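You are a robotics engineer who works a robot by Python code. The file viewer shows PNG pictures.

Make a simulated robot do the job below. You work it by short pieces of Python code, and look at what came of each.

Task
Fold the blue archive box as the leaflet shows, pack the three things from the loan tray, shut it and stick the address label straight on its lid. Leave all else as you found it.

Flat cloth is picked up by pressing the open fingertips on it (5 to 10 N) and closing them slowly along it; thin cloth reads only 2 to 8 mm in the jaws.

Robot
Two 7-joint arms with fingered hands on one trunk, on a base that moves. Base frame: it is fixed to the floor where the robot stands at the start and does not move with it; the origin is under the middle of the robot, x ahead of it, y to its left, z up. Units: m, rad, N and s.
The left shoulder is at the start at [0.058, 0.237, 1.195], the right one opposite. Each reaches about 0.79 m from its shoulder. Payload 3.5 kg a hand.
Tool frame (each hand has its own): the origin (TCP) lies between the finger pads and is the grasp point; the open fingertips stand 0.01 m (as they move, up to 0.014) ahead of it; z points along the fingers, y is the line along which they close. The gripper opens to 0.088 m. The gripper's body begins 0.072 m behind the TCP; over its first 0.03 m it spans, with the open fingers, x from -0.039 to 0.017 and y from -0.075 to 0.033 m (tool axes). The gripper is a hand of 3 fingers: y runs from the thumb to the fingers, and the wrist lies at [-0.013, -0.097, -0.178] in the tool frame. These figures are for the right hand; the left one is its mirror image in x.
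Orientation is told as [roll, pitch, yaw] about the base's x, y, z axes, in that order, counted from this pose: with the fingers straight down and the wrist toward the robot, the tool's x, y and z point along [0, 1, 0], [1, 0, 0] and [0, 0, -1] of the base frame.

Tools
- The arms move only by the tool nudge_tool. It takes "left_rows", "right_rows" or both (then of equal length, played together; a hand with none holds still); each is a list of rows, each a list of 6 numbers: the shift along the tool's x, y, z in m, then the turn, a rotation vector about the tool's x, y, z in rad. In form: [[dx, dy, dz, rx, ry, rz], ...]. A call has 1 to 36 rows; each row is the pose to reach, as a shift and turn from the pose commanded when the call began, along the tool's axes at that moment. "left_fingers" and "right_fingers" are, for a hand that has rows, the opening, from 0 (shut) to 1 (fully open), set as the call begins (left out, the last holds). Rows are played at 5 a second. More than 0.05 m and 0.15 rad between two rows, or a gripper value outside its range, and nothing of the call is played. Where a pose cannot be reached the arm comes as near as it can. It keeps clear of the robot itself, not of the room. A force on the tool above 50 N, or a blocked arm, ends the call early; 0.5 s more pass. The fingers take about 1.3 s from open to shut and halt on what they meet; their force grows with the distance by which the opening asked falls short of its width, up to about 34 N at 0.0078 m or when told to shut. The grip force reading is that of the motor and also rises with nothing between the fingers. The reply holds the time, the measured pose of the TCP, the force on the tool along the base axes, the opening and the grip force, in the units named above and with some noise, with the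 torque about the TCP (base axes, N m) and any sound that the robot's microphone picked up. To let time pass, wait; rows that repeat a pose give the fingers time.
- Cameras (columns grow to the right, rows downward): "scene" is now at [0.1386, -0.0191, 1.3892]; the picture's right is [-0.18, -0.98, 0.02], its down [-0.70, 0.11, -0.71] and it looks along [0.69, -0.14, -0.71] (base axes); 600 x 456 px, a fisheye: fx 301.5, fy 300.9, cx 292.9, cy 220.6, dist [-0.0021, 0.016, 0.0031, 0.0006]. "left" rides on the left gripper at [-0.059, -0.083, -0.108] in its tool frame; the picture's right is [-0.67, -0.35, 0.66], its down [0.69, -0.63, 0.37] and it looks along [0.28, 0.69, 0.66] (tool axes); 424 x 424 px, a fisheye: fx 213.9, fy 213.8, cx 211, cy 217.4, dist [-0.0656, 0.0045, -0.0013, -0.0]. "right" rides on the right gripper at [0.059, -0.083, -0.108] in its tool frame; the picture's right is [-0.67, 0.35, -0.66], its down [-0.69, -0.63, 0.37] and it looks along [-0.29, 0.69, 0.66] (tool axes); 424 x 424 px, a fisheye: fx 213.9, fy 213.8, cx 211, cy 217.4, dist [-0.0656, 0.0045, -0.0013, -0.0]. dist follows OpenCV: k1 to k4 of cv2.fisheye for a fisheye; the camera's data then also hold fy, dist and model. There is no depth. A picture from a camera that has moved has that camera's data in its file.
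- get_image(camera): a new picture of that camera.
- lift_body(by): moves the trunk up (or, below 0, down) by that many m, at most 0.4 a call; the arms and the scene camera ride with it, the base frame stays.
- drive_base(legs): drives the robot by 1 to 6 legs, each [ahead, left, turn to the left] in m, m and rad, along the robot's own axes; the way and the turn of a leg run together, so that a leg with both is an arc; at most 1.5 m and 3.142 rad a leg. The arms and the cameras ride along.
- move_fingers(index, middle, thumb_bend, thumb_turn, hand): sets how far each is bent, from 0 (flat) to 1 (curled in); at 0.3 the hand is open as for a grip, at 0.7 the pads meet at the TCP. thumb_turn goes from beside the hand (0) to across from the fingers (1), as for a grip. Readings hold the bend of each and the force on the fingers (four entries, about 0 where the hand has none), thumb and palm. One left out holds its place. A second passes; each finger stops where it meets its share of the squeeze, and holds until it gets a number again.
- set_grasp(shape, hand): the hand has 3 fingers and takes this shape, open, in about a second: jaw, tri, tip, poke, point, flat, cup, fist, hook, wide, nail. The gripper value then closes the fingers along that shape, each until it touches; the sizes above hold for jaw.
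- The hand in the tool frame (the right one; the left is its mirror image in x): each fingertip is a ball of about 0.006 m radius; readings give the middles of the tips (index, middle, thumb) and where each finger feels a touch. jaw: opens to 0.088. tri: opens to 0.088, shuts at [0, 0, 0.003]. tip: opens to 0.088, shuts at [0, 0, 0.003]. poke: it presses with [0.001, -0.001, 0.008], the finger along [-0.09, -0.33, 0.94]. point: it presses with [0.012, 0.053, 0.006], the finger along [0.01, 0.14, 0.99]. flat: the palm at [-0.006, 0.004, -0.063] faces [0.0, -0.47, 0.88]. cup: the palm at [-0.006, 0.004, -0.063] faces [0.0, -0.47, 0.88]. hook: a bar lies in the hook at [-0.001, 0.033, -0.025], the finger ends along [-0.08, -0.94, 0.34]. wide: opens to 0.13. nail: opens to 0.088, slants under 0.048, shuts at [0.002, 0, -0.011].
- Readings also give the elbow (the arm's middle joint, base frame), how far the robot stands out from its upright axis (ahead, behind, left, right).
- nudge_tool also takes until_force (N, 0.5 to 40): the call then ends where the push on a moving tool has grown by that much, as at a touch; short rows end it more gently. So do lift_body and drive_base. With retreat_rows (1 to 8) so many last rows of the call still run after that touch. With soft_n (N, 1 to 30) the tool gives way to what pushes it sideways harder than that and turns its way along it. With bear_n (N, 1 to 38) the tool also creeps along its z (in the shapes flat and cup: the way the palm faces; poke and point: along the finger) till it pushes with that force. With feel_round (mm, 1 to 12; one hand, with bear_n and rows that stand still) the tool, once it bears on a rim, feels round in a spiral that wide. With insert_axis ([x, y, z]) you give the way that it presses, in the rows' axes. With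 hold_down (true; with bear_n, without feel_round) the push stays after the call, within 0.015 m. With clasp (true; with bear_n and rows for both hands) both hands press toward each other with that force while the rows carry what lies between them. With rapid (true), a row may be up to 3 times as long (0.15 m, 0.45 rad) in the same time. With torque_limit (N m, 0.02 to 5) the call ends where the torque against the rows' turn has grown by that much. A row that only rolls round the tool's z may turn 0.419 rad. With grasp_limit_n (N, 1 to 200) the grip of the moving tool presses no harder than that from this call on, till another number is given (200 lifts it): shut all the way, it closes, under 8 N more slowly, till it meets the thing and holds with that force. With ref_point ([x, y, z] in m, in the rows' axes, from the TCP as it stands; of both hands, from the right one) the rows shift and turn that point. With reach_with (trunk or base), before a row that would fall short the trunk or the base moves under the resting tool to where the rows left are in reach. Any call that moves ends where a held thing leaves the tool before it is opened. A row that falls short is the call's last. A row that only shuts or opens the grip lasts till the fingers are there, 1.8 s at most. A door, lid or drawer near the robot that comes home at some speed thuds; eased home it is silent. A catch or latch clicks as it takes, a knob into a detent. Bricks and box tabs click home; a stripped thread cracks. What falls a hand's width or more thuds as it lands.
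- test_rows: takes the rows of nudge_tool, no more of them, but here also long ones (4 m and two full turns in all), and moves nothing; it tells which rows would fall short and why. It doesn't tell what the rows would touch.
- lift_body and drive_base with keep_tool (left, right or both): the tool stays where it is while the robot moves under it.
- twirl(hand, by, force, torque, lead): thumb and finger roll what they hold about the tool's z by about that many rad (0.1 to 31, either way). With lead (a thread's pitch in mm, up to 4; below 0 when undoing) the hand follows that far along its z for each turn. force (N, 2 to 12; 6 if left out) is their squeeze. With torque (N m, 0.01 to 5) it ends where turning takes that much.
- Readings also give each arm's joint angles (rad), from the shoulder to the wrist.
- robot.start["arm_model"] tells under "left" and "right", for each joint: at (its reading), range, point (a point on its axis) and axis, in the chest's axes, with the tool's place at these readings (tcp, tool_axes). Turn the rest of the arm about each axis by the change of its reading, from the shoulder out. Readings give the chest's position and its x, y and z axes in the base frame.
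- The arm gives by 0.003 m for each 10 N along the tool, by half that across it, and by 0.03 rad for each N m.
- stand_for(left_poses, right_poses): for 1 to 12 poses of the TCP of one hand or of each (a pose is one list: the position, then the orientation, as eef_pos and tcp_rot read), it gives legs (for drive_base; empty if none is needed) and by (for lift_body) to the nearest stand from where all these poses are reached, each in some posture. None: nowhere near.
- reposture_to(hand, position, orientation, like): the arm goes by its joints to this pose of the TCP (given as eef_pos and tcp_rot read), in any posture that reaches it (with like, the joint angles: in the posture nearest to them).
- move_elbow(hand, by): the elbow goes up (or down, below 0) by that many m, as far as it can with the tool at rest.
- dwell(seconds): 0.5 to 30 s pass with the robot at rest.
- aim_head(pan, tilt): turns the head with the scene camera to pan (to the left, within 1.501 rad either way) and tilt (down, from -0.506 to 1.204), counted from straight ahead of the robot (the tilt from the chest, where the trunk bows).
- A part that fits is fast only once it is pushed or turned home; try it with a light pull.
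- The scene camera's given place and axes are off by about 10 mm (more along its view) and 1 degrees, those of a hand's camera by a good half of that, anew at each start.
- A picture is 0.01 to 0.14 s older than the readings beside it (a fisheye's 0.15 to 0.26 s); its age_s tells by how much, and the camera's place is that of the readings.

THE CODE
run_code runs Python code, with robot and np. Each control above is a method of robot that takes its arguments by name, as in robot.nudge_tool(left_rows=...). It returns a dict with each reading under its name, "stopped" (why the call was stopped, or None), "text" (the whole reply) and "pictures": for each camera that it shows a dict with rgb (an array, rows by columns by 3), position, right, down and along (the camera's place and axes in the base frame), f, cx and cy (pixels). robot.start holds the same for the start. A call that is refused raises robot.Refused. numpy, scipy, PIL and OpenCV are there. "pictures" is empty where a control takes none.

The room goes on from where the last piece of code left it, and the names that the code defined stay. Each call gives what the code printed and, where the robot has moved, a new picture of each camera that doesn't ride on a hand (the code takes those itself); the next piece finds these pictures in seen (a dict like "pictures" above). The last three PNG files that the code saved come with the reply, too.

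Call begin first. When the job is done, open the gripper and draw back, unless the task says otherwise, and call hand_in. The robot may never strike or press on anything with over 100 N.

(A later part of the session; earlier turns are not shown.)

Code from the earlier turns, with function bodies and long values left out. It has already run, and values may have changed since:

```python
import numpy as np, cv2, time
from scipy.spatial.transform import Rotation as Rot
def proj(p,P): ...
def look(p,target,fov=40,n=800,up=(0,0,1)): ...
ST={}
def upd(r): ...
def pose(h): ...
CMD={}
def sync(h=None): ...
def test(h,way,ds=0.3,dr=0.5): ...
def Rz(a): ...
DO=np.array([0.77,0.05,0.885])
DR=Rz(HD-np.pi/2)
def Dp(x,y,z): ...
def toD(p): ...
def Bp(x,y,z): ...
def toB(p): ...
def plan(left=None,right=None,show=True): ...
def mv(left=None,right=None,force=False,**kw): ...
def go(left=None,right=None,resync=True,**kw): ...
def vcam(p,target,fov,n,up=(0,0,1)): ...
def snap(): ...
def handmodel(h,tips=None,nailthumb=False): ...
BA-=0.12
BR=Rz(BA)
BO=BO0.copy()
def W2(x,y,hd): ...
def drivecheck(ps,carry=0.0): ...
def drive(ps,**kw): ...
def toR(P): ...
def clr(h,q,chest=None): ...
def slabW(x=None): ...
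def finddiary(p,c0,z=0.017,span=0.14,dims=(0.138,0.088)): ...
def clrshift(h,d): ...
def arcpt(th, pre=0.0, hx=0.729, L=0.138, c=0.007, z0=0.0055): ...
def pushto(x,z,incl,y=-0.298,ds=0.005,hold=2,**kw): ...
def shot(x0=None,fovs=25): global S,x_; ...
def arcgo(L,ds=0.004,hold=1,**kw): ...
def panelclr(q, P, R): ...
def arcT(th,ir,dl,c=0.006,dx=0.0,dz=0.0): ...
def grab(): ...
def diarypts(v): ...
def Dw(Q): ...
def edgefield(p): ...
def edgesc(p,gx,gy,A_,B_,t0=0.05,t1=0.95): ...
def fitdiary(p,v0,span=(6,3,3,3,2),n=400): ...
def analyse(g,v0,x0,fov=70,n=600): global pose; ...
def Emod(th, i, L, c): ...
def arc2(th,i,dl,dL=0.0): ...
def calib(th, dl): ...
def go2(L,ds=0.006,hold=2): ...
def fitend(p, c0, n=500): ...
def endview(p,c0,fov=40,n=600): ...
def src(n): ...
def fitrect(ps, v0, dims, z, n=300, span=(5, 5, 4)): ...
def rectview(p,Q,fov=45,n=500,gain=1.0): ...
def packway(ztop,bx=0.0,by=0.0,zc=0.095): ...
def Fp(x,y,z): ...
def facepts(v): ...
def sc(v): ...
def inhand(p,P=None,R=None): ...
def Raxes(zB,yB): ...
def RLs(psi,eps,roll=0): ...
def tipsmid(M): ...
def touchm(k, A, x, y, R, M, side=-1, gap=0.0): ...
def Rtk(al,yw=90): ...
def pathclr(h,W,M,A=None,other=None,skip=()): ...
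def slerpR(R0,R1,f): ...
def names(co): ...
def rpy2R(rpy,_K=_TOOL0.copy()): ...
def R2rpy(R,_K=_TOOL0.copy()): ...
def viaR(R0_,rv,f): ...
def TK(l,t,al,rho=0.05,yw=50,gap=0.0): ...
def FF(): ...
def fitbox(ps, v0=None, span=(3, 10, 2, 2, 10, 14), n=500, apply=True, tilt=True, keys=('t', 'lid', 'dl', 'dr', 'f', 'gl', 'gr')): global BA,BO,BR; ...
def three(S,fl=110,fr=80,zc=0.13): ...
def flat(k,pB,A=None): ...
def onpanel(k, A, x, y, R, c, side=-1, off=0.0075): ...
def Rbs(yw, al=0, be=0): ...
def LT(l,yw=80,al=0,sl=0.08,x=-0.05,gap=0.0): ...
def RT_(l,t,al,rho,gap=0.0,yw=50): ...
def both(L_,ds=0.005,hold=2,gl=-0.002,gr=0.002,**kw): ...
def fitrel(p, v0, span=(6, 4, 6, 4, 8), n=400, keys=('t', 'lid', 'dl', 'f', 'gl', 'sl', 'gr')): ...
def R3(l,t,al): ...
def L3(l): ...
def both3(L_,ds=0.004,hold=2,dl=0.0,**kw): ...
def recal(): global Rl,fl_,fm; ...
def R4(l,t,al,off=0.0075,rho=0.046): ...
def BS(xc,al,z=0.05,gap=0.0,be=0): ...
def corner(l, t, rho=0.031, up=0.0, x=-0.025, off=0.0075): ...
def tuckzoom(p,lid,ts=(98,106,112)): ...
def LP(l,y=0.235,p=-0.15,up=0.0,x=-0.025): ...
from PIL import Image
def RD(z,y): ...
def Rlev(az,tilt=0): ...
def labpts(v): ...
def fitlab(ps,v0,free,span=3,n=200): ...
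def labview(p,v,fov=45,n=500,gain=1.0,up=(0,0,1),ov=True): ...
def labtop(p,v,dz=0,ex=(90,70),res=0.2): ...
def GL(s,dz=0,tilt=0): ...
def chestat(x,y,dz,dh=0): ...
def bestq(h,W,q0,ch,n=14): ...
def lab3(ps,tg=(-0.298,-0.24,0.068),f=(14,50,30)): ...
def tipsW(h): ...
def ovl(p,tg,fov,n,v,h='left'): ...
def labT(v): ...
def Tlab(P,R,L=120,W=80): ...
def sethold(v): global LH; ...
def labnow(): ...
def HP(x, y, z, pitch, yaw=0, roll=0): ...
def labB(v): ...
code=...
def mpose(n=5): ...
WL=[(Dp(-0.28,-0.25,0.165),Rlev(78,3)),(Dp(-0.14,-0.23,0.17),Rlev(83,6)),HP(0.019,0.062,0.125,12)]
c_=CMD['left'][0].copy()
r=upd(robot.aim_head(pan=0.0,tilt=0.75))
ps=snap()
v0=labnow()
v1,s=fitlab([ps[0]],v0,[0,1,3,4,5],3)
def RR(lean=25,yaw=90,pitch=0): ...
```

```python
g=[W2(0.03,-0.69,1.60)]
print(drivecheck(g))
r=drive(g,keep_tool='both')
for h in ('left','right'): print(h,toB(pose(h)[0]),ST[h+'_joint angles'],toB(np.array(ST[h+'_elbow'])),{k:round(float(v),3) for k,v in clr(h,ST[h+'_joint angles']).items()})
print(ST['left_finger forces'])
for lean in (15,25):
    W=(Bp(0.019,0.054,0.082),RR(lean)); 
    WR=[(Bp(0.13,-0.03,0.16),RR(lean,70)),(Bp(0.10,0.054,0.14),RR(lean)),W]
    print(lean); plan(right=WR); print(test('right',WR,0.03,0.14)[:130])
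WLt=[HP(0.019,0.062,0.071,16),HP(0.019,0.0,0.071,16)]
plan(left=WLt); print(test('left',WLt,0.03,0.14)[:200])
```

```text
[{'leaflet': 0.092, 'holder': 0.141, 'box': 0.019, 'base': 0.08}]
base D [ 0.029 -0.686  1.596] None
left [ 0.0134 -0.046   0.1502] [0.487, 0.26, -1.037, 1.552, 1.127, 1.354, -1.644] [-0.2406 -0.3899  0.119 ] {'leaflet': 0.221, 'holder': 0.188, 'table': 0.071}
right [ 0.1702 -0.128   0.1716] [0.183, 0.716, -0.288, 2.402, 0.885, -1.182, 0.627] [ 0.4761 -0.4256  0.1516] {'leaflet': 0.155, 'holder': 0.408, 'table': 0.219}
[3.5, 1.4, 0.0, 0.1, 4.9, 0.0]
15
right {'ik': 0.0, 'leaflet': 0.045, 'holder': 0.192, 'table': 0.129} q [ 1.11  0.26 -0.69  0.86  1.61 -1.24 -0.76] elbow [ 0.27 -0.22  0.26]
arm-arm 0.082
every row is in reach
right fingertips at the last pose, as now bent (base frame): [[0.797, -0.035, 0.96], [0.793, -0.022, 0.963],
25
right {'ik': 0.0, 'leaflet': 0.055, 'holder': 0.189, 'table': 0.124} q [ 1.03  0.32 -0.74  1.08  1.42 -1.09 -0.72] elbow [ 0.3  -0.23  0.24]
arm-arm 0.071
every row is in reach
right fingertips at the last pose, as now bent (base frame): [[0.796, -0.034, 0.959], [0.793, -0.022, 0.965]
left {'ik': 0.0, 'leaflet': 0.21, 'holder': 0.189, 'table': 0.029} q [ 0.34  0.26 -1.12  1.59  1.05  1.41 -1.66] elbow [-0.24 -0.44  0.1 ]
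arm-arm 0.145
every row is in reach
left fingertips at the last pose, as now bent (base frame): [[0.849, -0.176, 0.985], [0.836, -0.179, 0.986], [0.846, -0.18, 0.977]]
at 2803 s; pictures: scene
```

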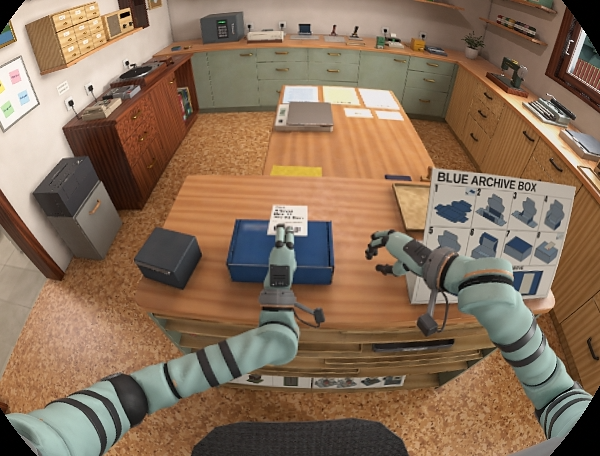

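```python
def boxclr(T,M):
    Cn=np.array([toB(T[0]+T[1]@s) for s in M[0]]); lo=np.array([-0.116,-0.069,-1]); hi=np.array([0.116,0.0695,0.0705])
    d=np.linalg.norm(np.maximum(np.maximum(lo-Cn,Cn-hi),0),axis=1)-M[1]; i=d.argmin(); return round(float(d[i]),4),M[2][i],round(float((Cn[:,2]-M[1]).min()),3)
ML=handmodel('left')
for pt in (10,12,14,16,18,20): print(pt,boxclr(HP(0.019,0.062,0.071,pt),ML),toB(HP(0.019,0.062,0.071,pt)[0]))
sync()
r=mv(left=HP(0.019,0.062,0.086,16),ds=0.012,dr=0.05,quiet=True,hold=2); print(r['stopped'],ST['left_finger forces'],toB(pose('left')[0]),toB(CMD['left'][0]))
WR=[(Bp(0.12,-0.05,0.17),RR(25,65)),(Bp(0.06,0.045,0.145),RR(25))]
plan(right=WR)
```

```text
10 (-0.0032, np.str_('th'), -0.028) [ 0.0198 -0.0451  0.0893]
12 (0.0008, np.str_('th'), -0.018) [ 0.0198 -0.0444  0.093 ]
14 (0.0052, np.str_('th'), -0.007) [ 0.0198 -0.0435  0.0967]
16 (0.0097, np.str_('th'), 0.003) [ 0.0198 -0.0426  0.1004]
18 (0.0143, np.str_('th'), 0.013) [ 0.0198 -0.0415  0.104 ]
20 (0.0189, np.str_('th'), 0.024) [ 0.0198 -0.0403  0.1076]
None [3.6, 1.3, 0.0, 0.0, 4.9, 0.0] [ 0.0213 -0.0418  0.1146] [ 0.0198 -0.0426  0.1154]
right {'ik': 0.0, 'leaflet': 0.081, 'holder': 0.252, 'table': 0.187} q [ 1.02  0.48 -0.68  1.32  1.51 -1.27 -0.57] elbow [ 0.35 -0.23  0.26]
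arm-arm 0.068
at 2804 s; pictures: scene
```

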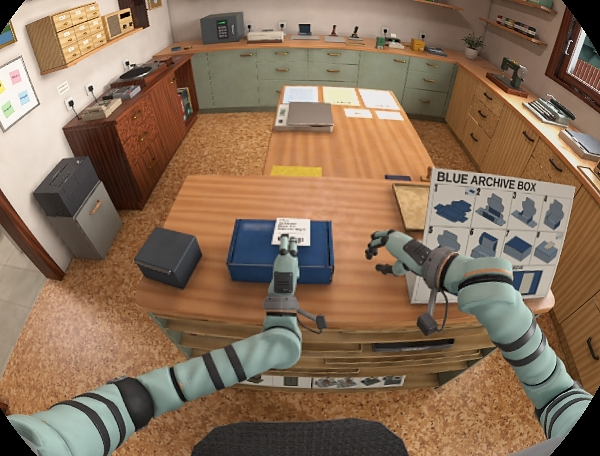

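```python
r=mv(right=WR,rf=0.45,quiet=True); print(r['stopped'],clr('right',ST['right_joint angles']))
ps=snap()
v0=labnow()
Image.fromarray(np.hstack([labview(ps[0],v0,30,900),labview(ps[2],v0,90,900)])).save('a.png')
Image.fromarray(labview(ps[1],v0,80,800)).save('b.png')
print(toB(ps[2]['position']))
```

```text
None {'leaflet': np.float64(0.08448138960170312), 'holder': np.float64(0.24881451263033869), 'table': np.float64(0.18782176332084125)}
[ 0.1493 -0.0576  0.2195]
at 2806 s; pictures: scene, a.png, b.png
```

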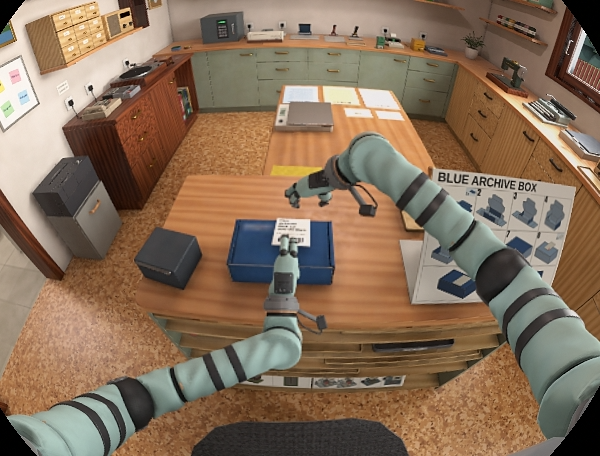

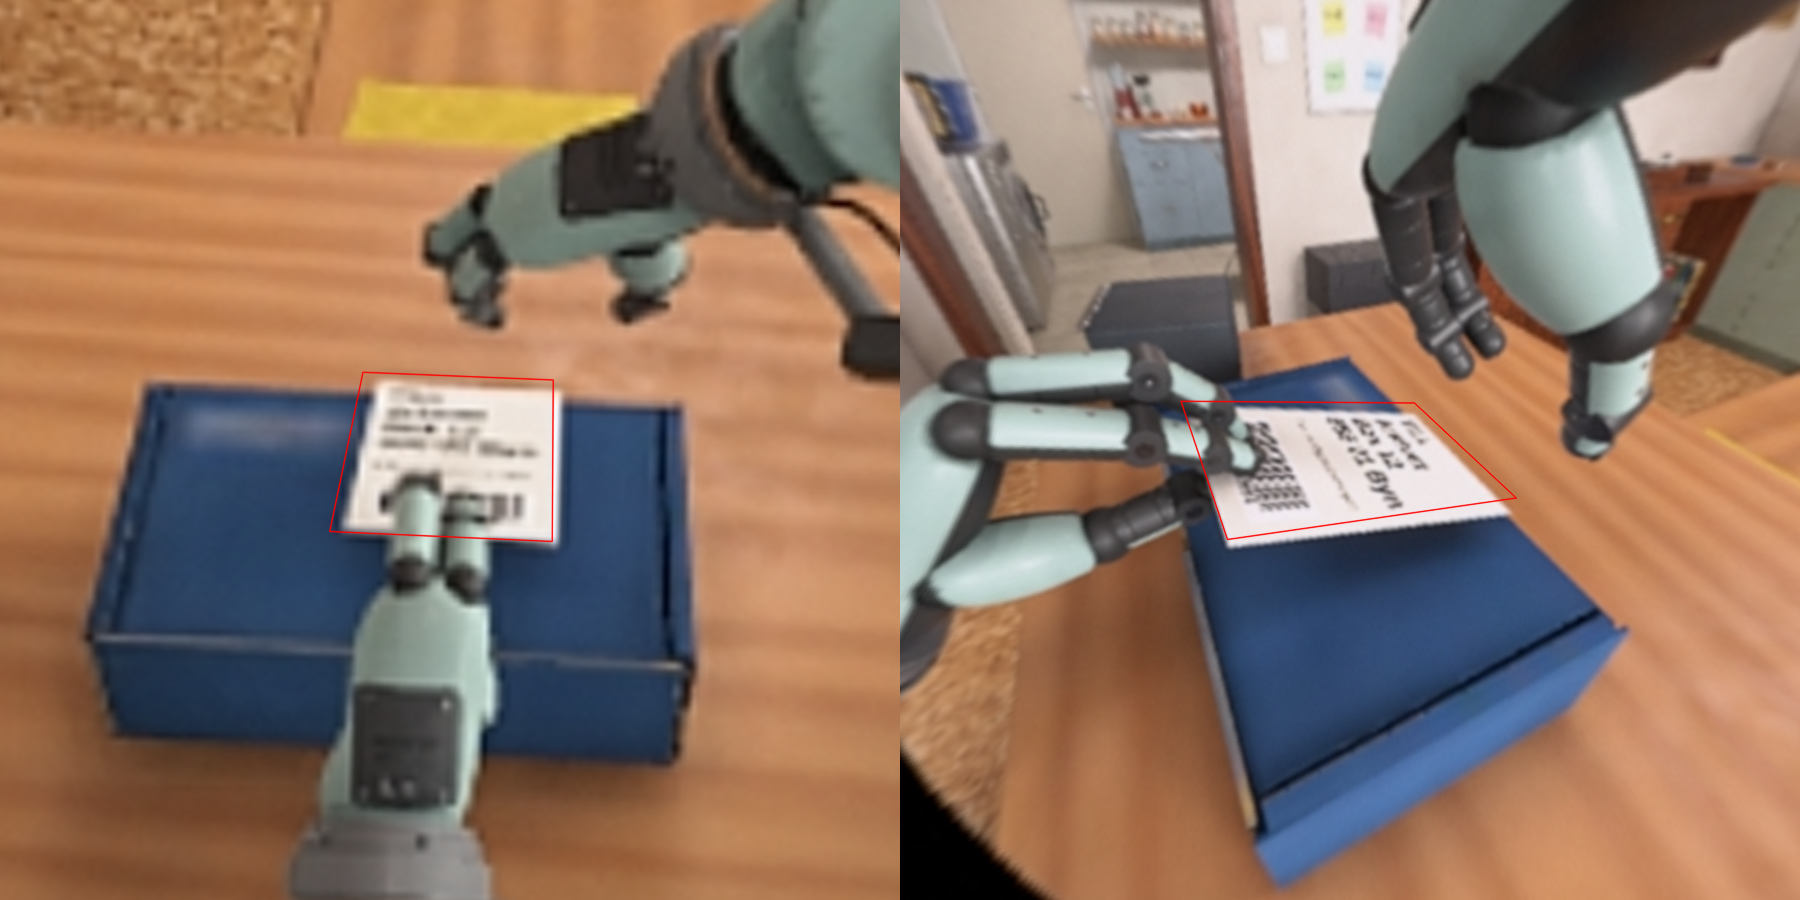

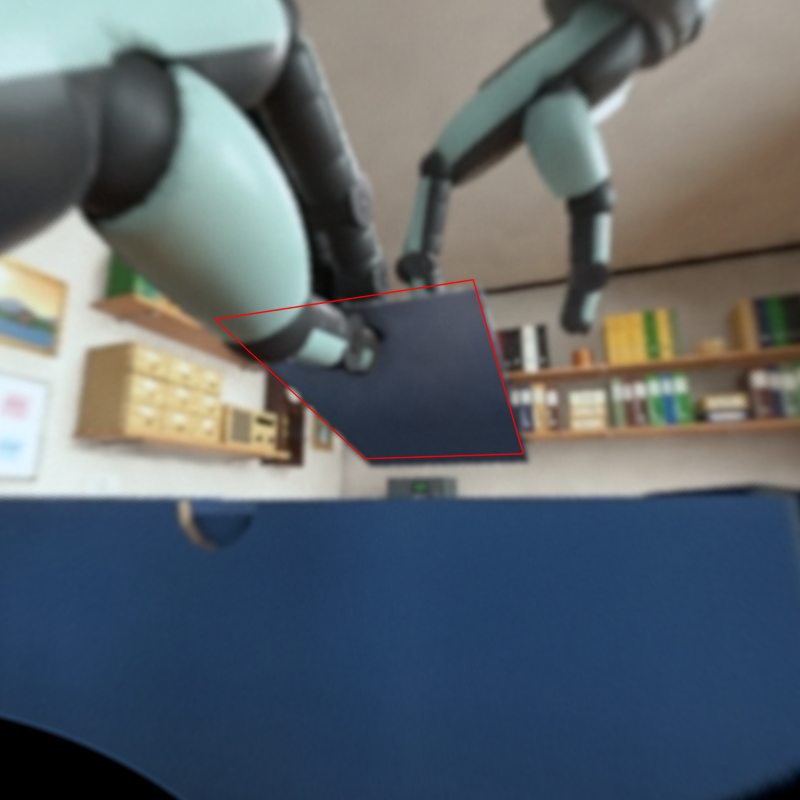

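```python
code='''
from scipy.optimize import least_squares
def edgeoff(p,A_,B_,w=3.0,ns=24):
    f=np.asarray(p['rgb']).astype(np.float32); uv=proj(p,A_+(B_-A_)*np.linspace(0,1,ns)[:,None]); t=np.gradient(uv,axis=0); t/=np.linalg.norm(t,axis=1,keepdims=True); nr=np.c_[-t[:,1],t[:,0]]
    o=np.arange(-w-1,w+1.01,0.1); G=(uv[None]+o[:,None,None]*nr[None]).astype(np.float32)
    pr=cv2.remap(f,G[...,0],G[...,1],cv2.INTER_CUBIC).mean(1); pr=cv2.GaussianBlur(pr.reshape(-1,1,3),(1,0),sigmaX=0.01,sigmaY=5).reshape(-1,3)
    g=np.linalg.norm(np.gradient(pr,axis=0),axis=1)*10; m=np.abs(o)<=w; i=np.argmax(g*m*np.exp(-0.5*(o/(1.2*w))**2))
    while 0<i<len(o)-1 and max(g[i-1],g[i+1])>g[i]: i+=1 if g[i+1]>g[i-1] else -1
    j=ns//2; c=(uv[j-1]+uv[j])/2; return c+o[i]*nr[j],nr[j],g[i]
def pieces(L):
    out=[]
    for A_,B_,ts in L:
        for a,b in ts: out.append((np.array(A_)+(np.array(B_)-np.array(A_))*a,np.array(A_)+(np.array(B_)-np.array(A_))*b))
    return np.array(out)
def gn(ps,segf,u0,prior,w=(4,2.5,1.5),show=False):
    u=np.array(u0,float)
    for ww in w:
        S=segf(u); M=[[edgeoff(p,a,b,ww) for a,b in s] for p,s in zip(ps,S)]
        def res(x):
            r=[]
            for p,s,m in zip(ps,segf(x),M):
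                uv=proj(p,s.mean(1)); r+=[(uv[i]-m[i][0])@m[i][1]*min(1,m[i][2]/15) for i in range(len(m))]
            return np.r_[r,(x-u0)/np.array(prior)*0.25]
        s=least_squares(res,u,loss='soft_l1',f_scale=0.3); u=s.x
    if show: print(res(u).round(2))
    return u,float(np.sqrt(np.mean(res(u)[:-len(u)]**2)))
T3=[(0.06,0.33),(0.36,0.64),(0.67,0.94)]
def boxedges(cam):
    if cam=='scene': return pieces([((-100,68.5,70.6),(100,68.5,70.6),[(0.02,0.2),(0.2,0.36),(0.86,0.99)]),((-115.3,-62,69.3),(-115.3,62,69.3),T3),((115.3,-62,69.3),(115.3,62,69.3),T3),((-108,-69,-0.5),(108,-69,-0.5),[(0.02,0.17),(0.17,0.32),(0.74,0.86),(0.86,0.98)])])*0.001
    return pieces([((-100,68.5,70.6),(100,68.5,70.6),[(0.03,0.15),(0.15,0.27),(0.86,0.99)]),((-115.3,-62,69.3),(-115.3,62,69.3),[(0.45,0.7),(0.7,0.95)]),((116,-66,-0.5),(116,66,-0.5),T3),((-108,-66.8,66.5),(108,-66.8,66.5),[(0.66,0.8),(0.8,0.97)]),((115,68,8),(115,68,60),[(0,1)]),((115,-68,8),(115,-68,60),[(0,1)])])*0.001
def shiftp(p,d): q=dict(p); q['position']=np.asarray(p['position'])+BR@np.asarray(d); return q
def boxcal(p,cam,show=False):
    E=boxedges(cam); f=lambda u:[BO+((E@Rz(np.radians(u[3])).T)+u[:3]*0.001)@BR.T]
    u,rms=gn([p],f,[0,0,0,0],[5,5,3 if cam=='scene' else 5,1],show=show)
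    q=dict(p); Ry=BR@Rz(-np.radians(u[3]))@BR.T; q['position']=BO+Ry@(np.asarray(p['position'])-BO-BR@(u[:3]*0.001))
    for k in ('right','down','along'): q[k]=Ry@np.asarray(p[k])
    return q,u,rms
def drawsegs(p,S,tB,fov,n=800,gain=1.0):
    tg=Bp(*tB); im=np.clip(look(p,tg,fov,n)*gain,0,255).astype(np.uint8); pr=vcam(p,tg,fov,n)
    for s in S: cv2.polylines(im,[np.round(pr(s)*4).astype(np.int32)],False,(255,255,0),1,cv2.LINE_AA,2)
    return im
'''
open('h41.py','w').write(code); exec(code)
qs,u,rms=boxcal(ps[0],'scene',True); print(u.round(2),rms)
qr,u,rms=boxcal(ps[2],'right',True); print(u.round(2),rms)
Image.fromarray(np.hstack([drawsegs(qs,BO+boxedges('scene')@BR.T,(0,0,0.05),30,900),drawsegs(qr,BO+boxedges('right')@BR.T,(0.03,0,0.06),90,900)])).save('a.png')
```

```text
[-0.65 -1.14 -1.3   0.17  0.09  0.21 -0.15 -0.03 -0.31  0.22  0.33  0.29  0.1  -0.03  0.08 -0.18 -0.03]
[-0.51  1.66 -2.18 -0.13] 0.5447139801667541
[-0.23 -0.23 -0.47  1.44  1.33  0.22 -0.   -0.02  0.59  0.57 -1.54  0.93 -0.03 -0.05 -0.17  0.07]
[-0.51 -0.98 -3.5   0.3 ] 0.821946335057013
at 2806 s; pictures: a.png
```

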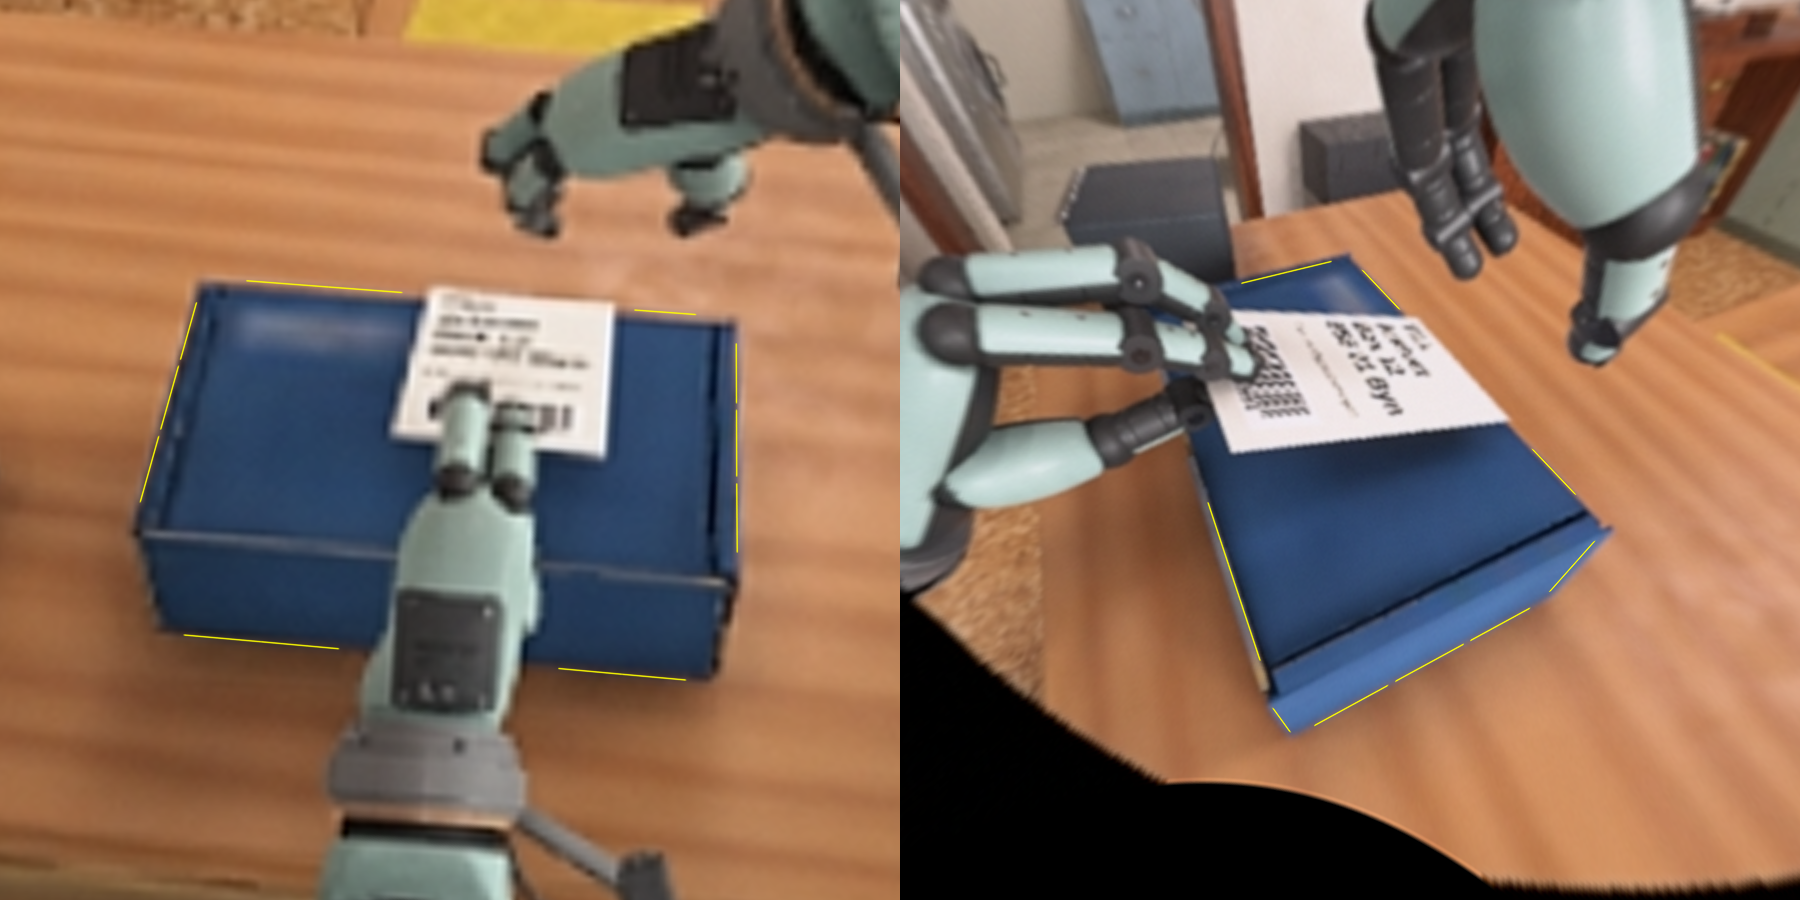

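```python
code='''
def labQ(u):
    # far-edge middle in B (mm), yaw, pitch, roll, L, W -> near-right, far-right, far-left, near-left
    R=BR@Rz(np.radians(90+u[3]))@Rot.from_euler('y',np.radians(u[4])).as_matrix()@Rot.from_euler('x',np.radians(u[5])).as_matrix()
    return Bp(*(np.array(u[:3])*0.001))+np.array([(-u[6],-u[7]/2,0),(0,-u[7]/2,0),(0,u[7]/2,0),(-u[6],u[7]/2,0)])*0.001@R.T
def labsegs(u,cam):
    Q=labQ(u)
    if cam=='scene': return pieces([(Q[0],Q[1],T3),(Q[1],Q[2],T3),(Q[2],Q[3],T3),(Q[3],Q[0],[(0.04,0.18),(0.76,0.95)])])
    if cam=='right': return pieces([(Q[0],Q[1],T3),(Q[1],Q[2],T3),(Q[2],Q[3],[(0.05,0.2),(0.2,0.45),(0.45,0.72)]),(Q[3],Q[0],[(0.76,0.95)])])
    if cam=='left': return pieces([(Q[0],Q[1],T3),(Q[1],Q[2],T3),(Q[2],Q[3],[(0.05,0.25),(0.25,0.45)]),(Q[3],Q[0],[(0.8,0.95)])])
def labu():
    v=labnow(); b=labB(v); return np.r_[b[1],b[5],b[7],b[9],120,80]
'''
open('h42.py','w').write(code); exec(code)
u0=labu()+[4,-2,-2,0,0,0,0,0]; print(labu())
pri=[10,10,10,5,5,5,3,3]
u,rms=gn([qs,qr],lambda u:[labsegs(u,'scene'),labsegs(u,'right')],u0,pri,show=True); print(u.round(2),rms)
ua,rms=gn([qr],lambda u:[labsegs(u,'right')],u,[10,10,10,5,5,5,0.01,0.01]); print(ua.round(2),rms)
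ub,rms=gn([qs],lambda u:[labsegs(u,'scene')],u,[10,10,0.5,5,2,2,0.01,0.01]); print(ub.round(2),rms)
Image.fromarray(np.hstack([drawsegs(qs,labsegs(u,'scene'),(0.02,0,0.09),14,900),drawsegs(qr,labsegs(u,'right'),(0.02,0,0.09),50,900)])).save('a.png')
```

```text
[ 19.    62.    86.    -0.01  16.     0.   120.    80.  ]
[-0.   -0.02 -0.03  0.59  0.98  0.58  0.22  0.01  0.3  -1.42 -0.93  0.18 -0.   -0.19 -0.31 -0.12  0.07 -0.14 -0.03 -0.2   0.13  0.03 -0.02  0.04 -0.03  0.11
  0.07 -0.19 -0.23]
[ 24.33  59.32  85.61  -0.62  18.26   1.47 117.76  77.19] 0.484653140167354
[ 25.23  58.9   86.35  -0.4   18.69   1.29 117.76  77.19] 0.09306367931280338
[ 24.3   56.9   85.63  -0.57  17.86   0.48 117.76  77.19] 0.14520489316452778
at 2806 s; pictures: a.png
```

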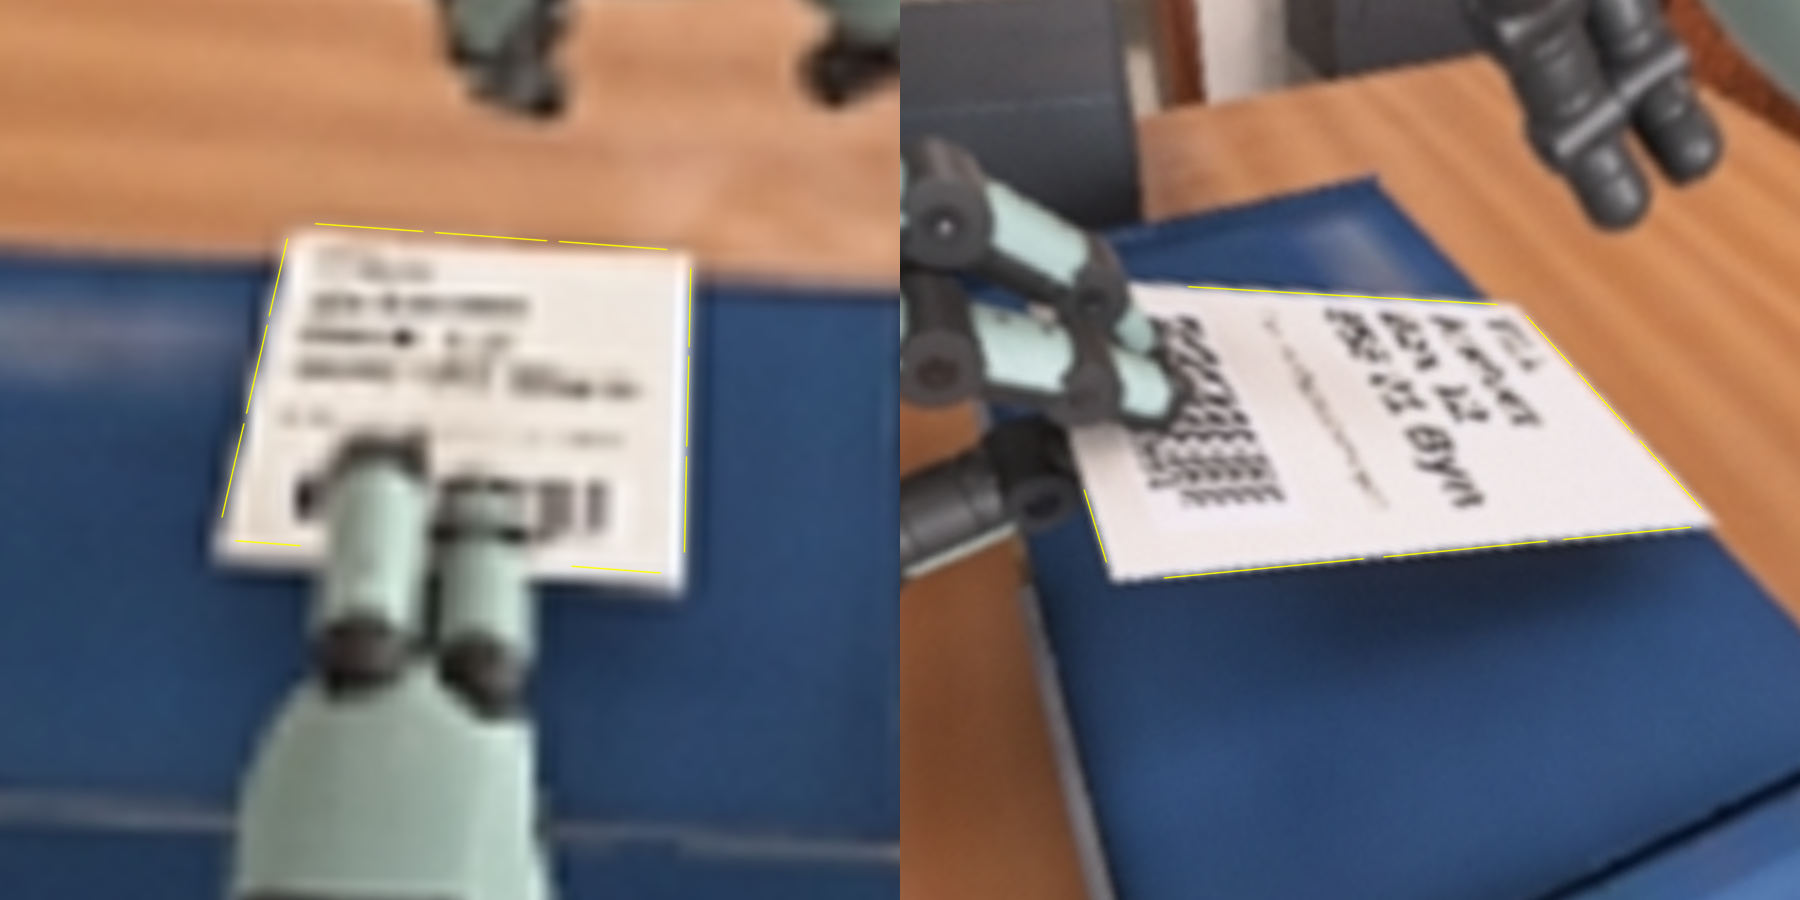

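```python
code='''
def setholdu(u):
    global LH
    R=BR@Rz(np.radians(90+u[3]))@Rot.from_euler('y',np.radians(u[4])).as_matrix()@Rot.from_euler('x',np.radians(u[5])).as_matrix()
    P=Bp(*(np.array(u[:3])*0.001))-R[:,0]*0.06; p,Rt=CMD['left']; LH=(Rt.T@(P-p),Rt.T@R)
def measure(u0=None,draw=True):
    global qs,qr,ps
    ps=snap(); qs,a,r1=boxcal(ps[0],'scene'); qr,b,r2=boxcal(ps[2],'right'); print('box',a.round(1),round(r1,2),b.round(1),round(r2,2))
    if u0 is None: u0=labu(); u0[6:]=[117.8,77.3]
    u,rms=gn([qs,qr],lambda u:[labsegs(u,'scene'),labsegs(u,'right')],u0,[10,10,10,5,5,5,0.5,0.5],w=(3,2,1.5)); print('both ',u.round(1),round(rms,2))
    ua,rms=gn([qr],lambda u:[labsegs(u,'right')],u,[10,10,10,5,5,5,0.01,0.01],w=(2,1.5)); print('right',ua.round(1),round(rms,2))
    ub,rms=gn([qs],lambda u:[labsegs(u,'scene')],u,[10,10,0.5,5,2,2,0.01,0.01],w=(2,1.5)); print('scene',ub.round(1),round(rms,2))
    if draw: Image.fromarray(np.hstack([look(qs,Bp(0.01,0,0.07),24,900),look(qr,Bp(0.03,0.01,0.075),60,900)])).save('a.png')
    return u,ua,ub
'''
open('h43.py','w').write(code); exec(code)
setholdu([24.6,58.5,85.7,-0.5,18.3,1.2])
ML=handmodel('left'); print(boxclr(HP(0.019,0.061,0.0705,16),ML))
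r=go(left=HP(0.019,0.061,0.077,16.5),resync=False,ds=0.004,dr=0.02,hold=3,quiet=True); print(r['stopped'],ST['left_finger forces'])
u,ua,ub=measure()
```

```text
(0.0033, np.str_('th'), -0.009)
None [3.1, 1.5, 0.1, 0.1, 4.5, 0.0]
box [-1.3  2.1 -2.4  0.1] 0.52 [-2.2  1.1 -1.1  0.2] 0.83
both  [ 19.9  61.5  78.   -0.6  16.    0.5 117.6  77.2] 0.43
right [ 21.1  60.7  79.1  -0.   16.8   0.2 117.6  77.2] 0.09
scene [ 20.5  59.3  78.   -1.1  15.9  -1.2 117.6  77.2] 0.15
at 2808 s; pictures: scene, a.png
```

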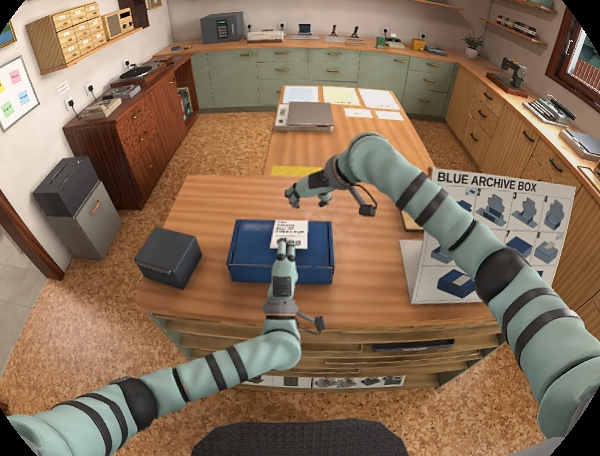

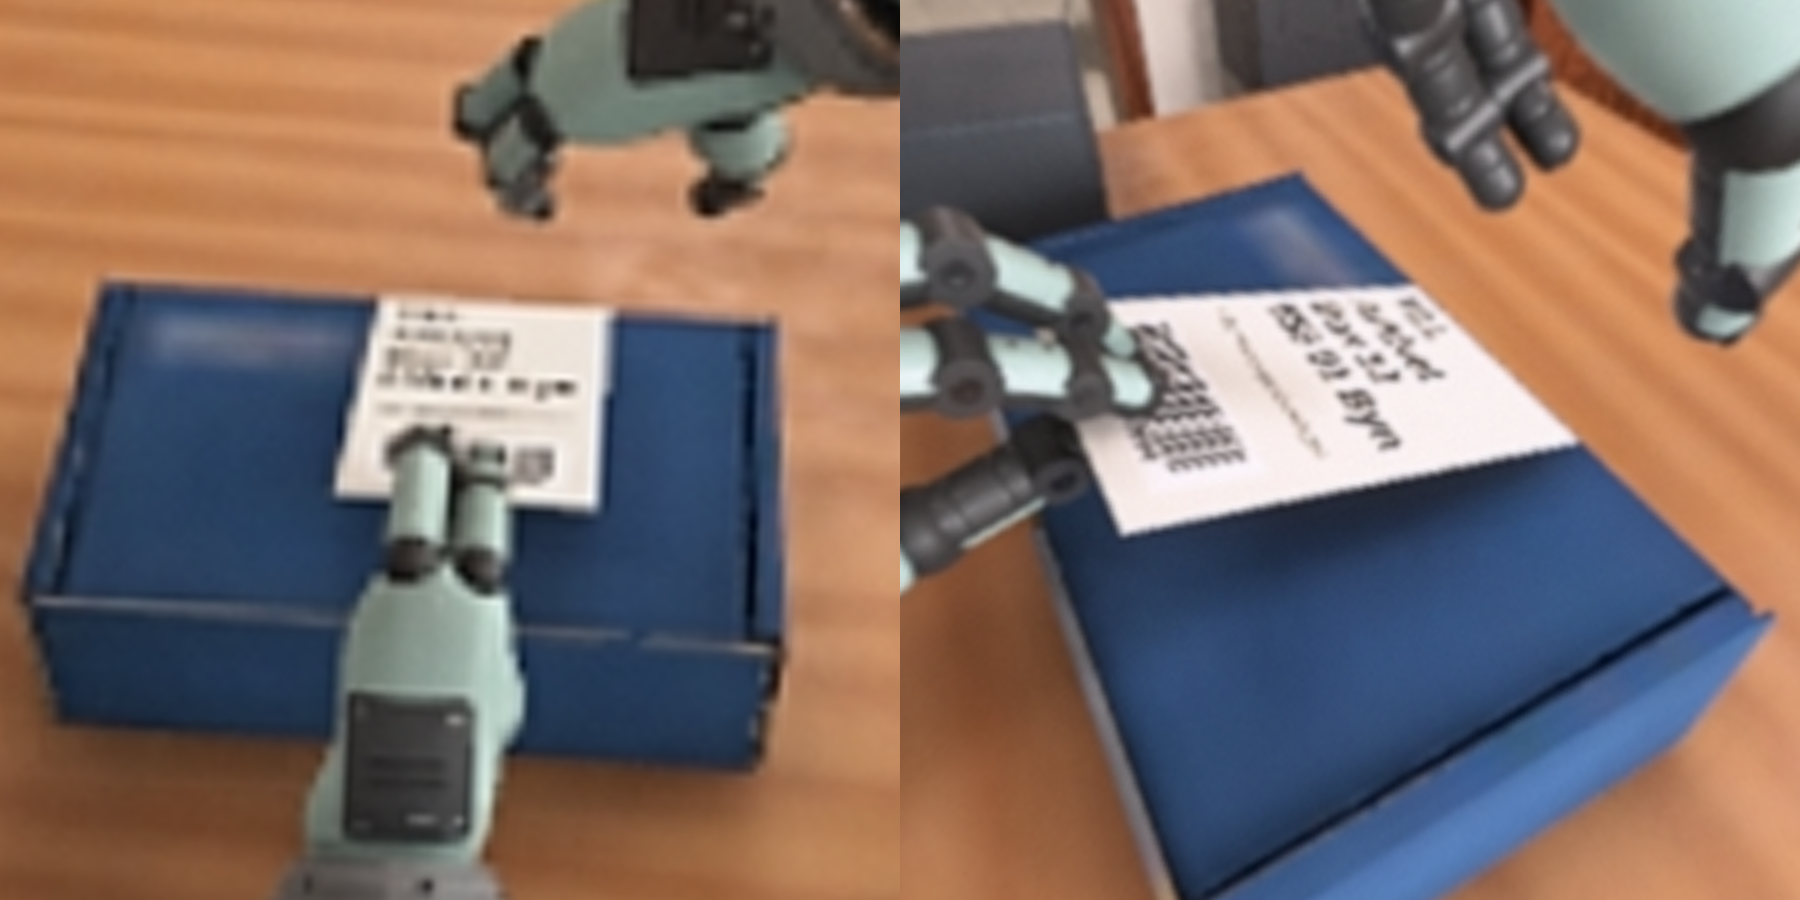

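```python
for W in [(Bp(0.03,0.065,0.125),RR(0)),(Bp(0.03,0.06,0.125),RR(5,95)),(Bp(0.02,0.05,0.125),RR(-5,90)),(Bp(0.0,0.04,0.125),RR(0,100))]:
    plan(right=W); print(test('right',W,0.03,0.14)[:150])
```

```text
right {'ik': 0.007, 'leaflet': 0.077, 'holder': 0.226, 'table': 0.175} q [ 1.44  0.12 -0.66  0.19  1.98 -1.52 -0.9 ] elbow [ 0.2  -0.2   0.35]
arm-arm 0.112
every row is in reach
right fingertips at the last pose, as now bent (base frame): [[0.793, -0.026, 1.005], [0.789, -0.012, 1.005], [0.842, -0.009, 1.
right {'ik': 0.0, 'leaflet': 0.078, 'holder': 0.224, 'table': 0.174} q [ 1.36  0.18 -0.63  0.4   1.91 -1.53 -0.9 ] elbow [ 0.23 -0.2   0.33]
arm-arm 0.108
every row is in reach
right fingertips at the last pose, as now bent (base frame): [[0.796, -0.032, 1.004], [0.79, -0.019, 1.006], [0.842, -0.012, 1.0
right {'ik': 0.01, 'leaflet': 0.079, 'holder': 0.216, 'table': 0.175} q [ 1.45  0.11 -0.68  0.19  2.04 -1.58 -0.82] elbow [ 0.2  -0.21  0.35]
arm-arm 0.107
right hand would fall short: row 4 (row 4: the arm is stretched; short by 0.003 m and 0.035 rad; the last pose is in reach with the trunk moved by -0.
right {'ik': 0.008, 'leaflet': 0.082, 'holder': 0.197, 'table': 0.175} q [ 1.46  0.07 -0.69  0.19  2.04 -1.6  -0.97] elbow [ 0.19 -0.21  0.35]
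arm-arm 0.102
right hand would fall short: row 4 (row 4: the arm is stretched; short by 0.004 m and 0.035 rad; the last pose is in reach with the trunk moved by -0.
at 2808 s; pictures: scene
```

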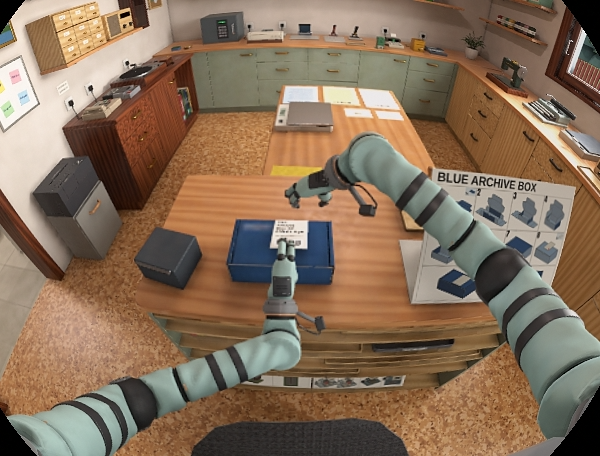

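```python
pl0=pose('left')[0].copy()
r=mv(right=(Bp(0.03,0.055,0.125),RR(5,93)),quiet=True,hold=2); print(r['stopped'],(pose('left')[0]-pl0).round(4))
u,ua,ub=measure(np.r_[20.3,60.8,78.3,-0.4,16.3,0.3,117.7,77.2]); print(toB(qr['position']))
Image.fromarray(drawsegs(qr,list(BO+boxedges('right')@BR.T)+list(labsegs(ua,'right')),(0.03,0,0.06),90,900)).save('b.png')
```

```text
None [ 0.0002 -0.0001  0.    ]
box [-0.6  2.2 -2.6 -0.1] 0.52 [0.5 2.  0.2 0.4] 0.79
both  [ 19.3  61.6  77.2  -0.8  15.9   0.8 117.6  77.3] 0.38
right [ 19.5  61.6  77.3  -0.5  16.6   0.6 117.6  77.3] 0.11
scene [ 19.8  60.2  77.2  -1.   15.8  -1.2 117.6  77.3] 0.11
[ 0.1283 -0.0129  0.2336]
at 2809 s; pictures: scene, a.png, b.png
```

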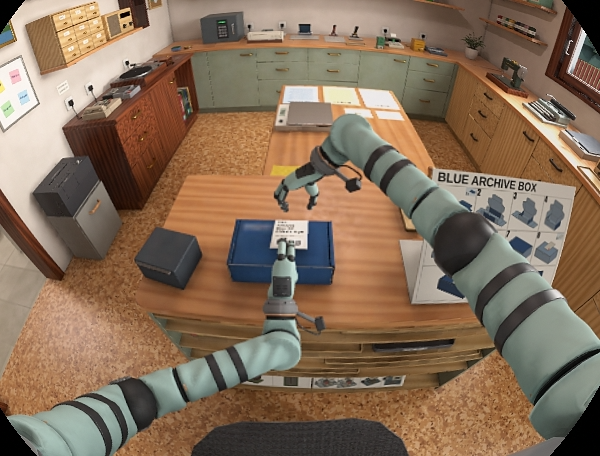

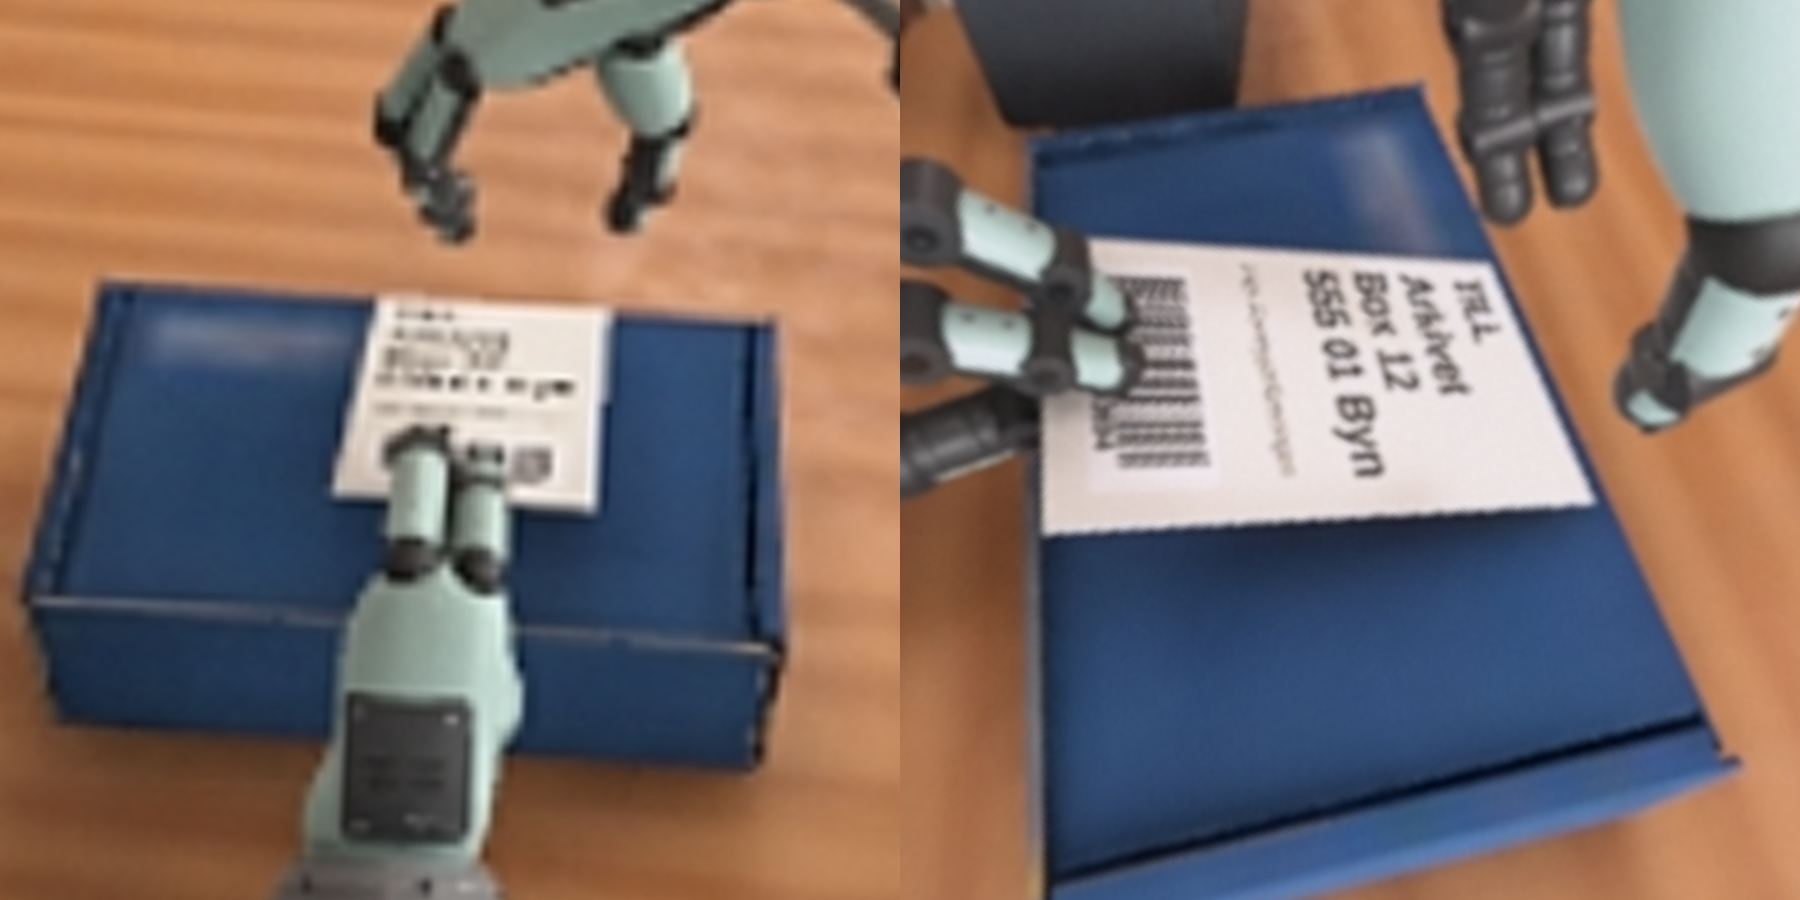

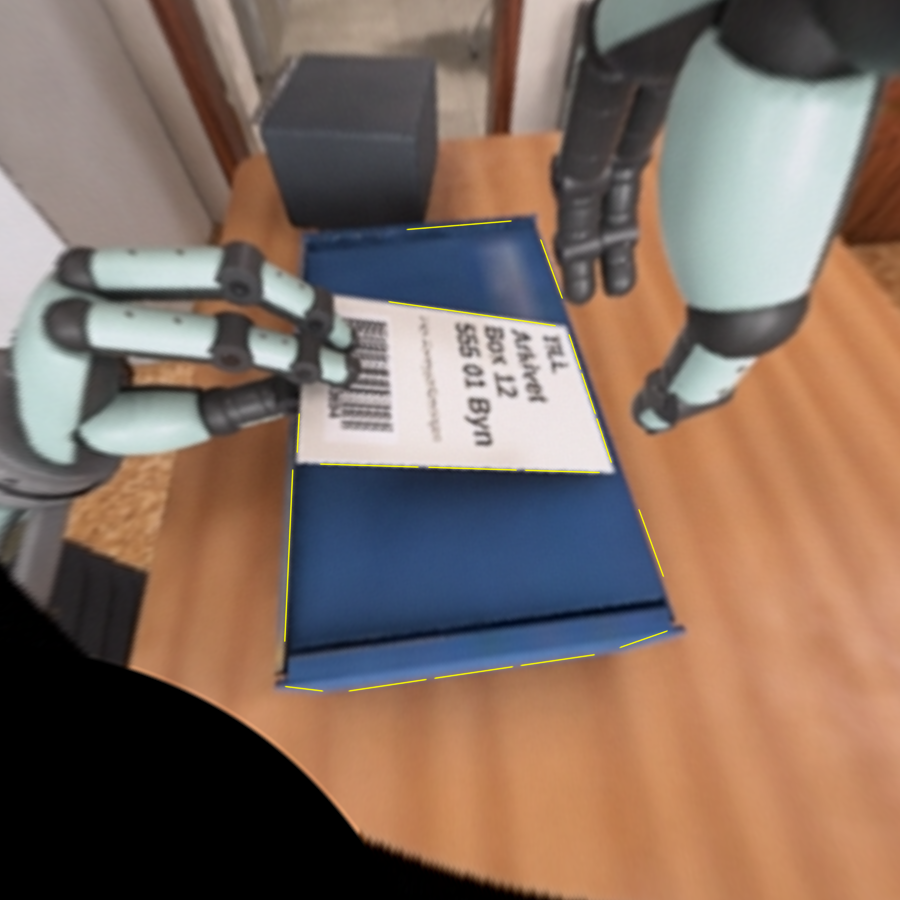

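```python
setholdu([19.6,61.3,77.4,-0.6,16.3,0.4])
r=go(left=HP(0.019,0.061,0.0725,16.3),resync=False,ds=0.002,dr=0.01,hold=3,quiet=True); print(r['stopped'],ST['left_finger forces'],ST['left_mean force'],clr('left',ST['left_joint angles']))
u,ua,ub=measure()
```

```text
None [3.3, 1.4, 0.1, 0.0, 4.6, 0.0] [-0.18, -0.03, -0.06] {'leaflet': np.float64(0.2086957984309553), 'holder': np.float64(0.19227763543723655), 'table': np.float64(0.02674050880588771)}
box [-1.3  2.4 -2.7 -0.1] 0.54 [-0.4  1.7  0.4  0.4] 0.79
both  [ 18.   61.2  71.2   0.1  16.    0.1 117.6  77.4] 0.32
right [ 18.2  61.3  71.2   0.3  16.6   0.1 117.6  77.4] 0.09
scene [ 18.6  60.1  71.2  -0.1  15.7  -0.9 117.6  77.4] 0.06
at 2811 s; pictures: scene, a.png
```

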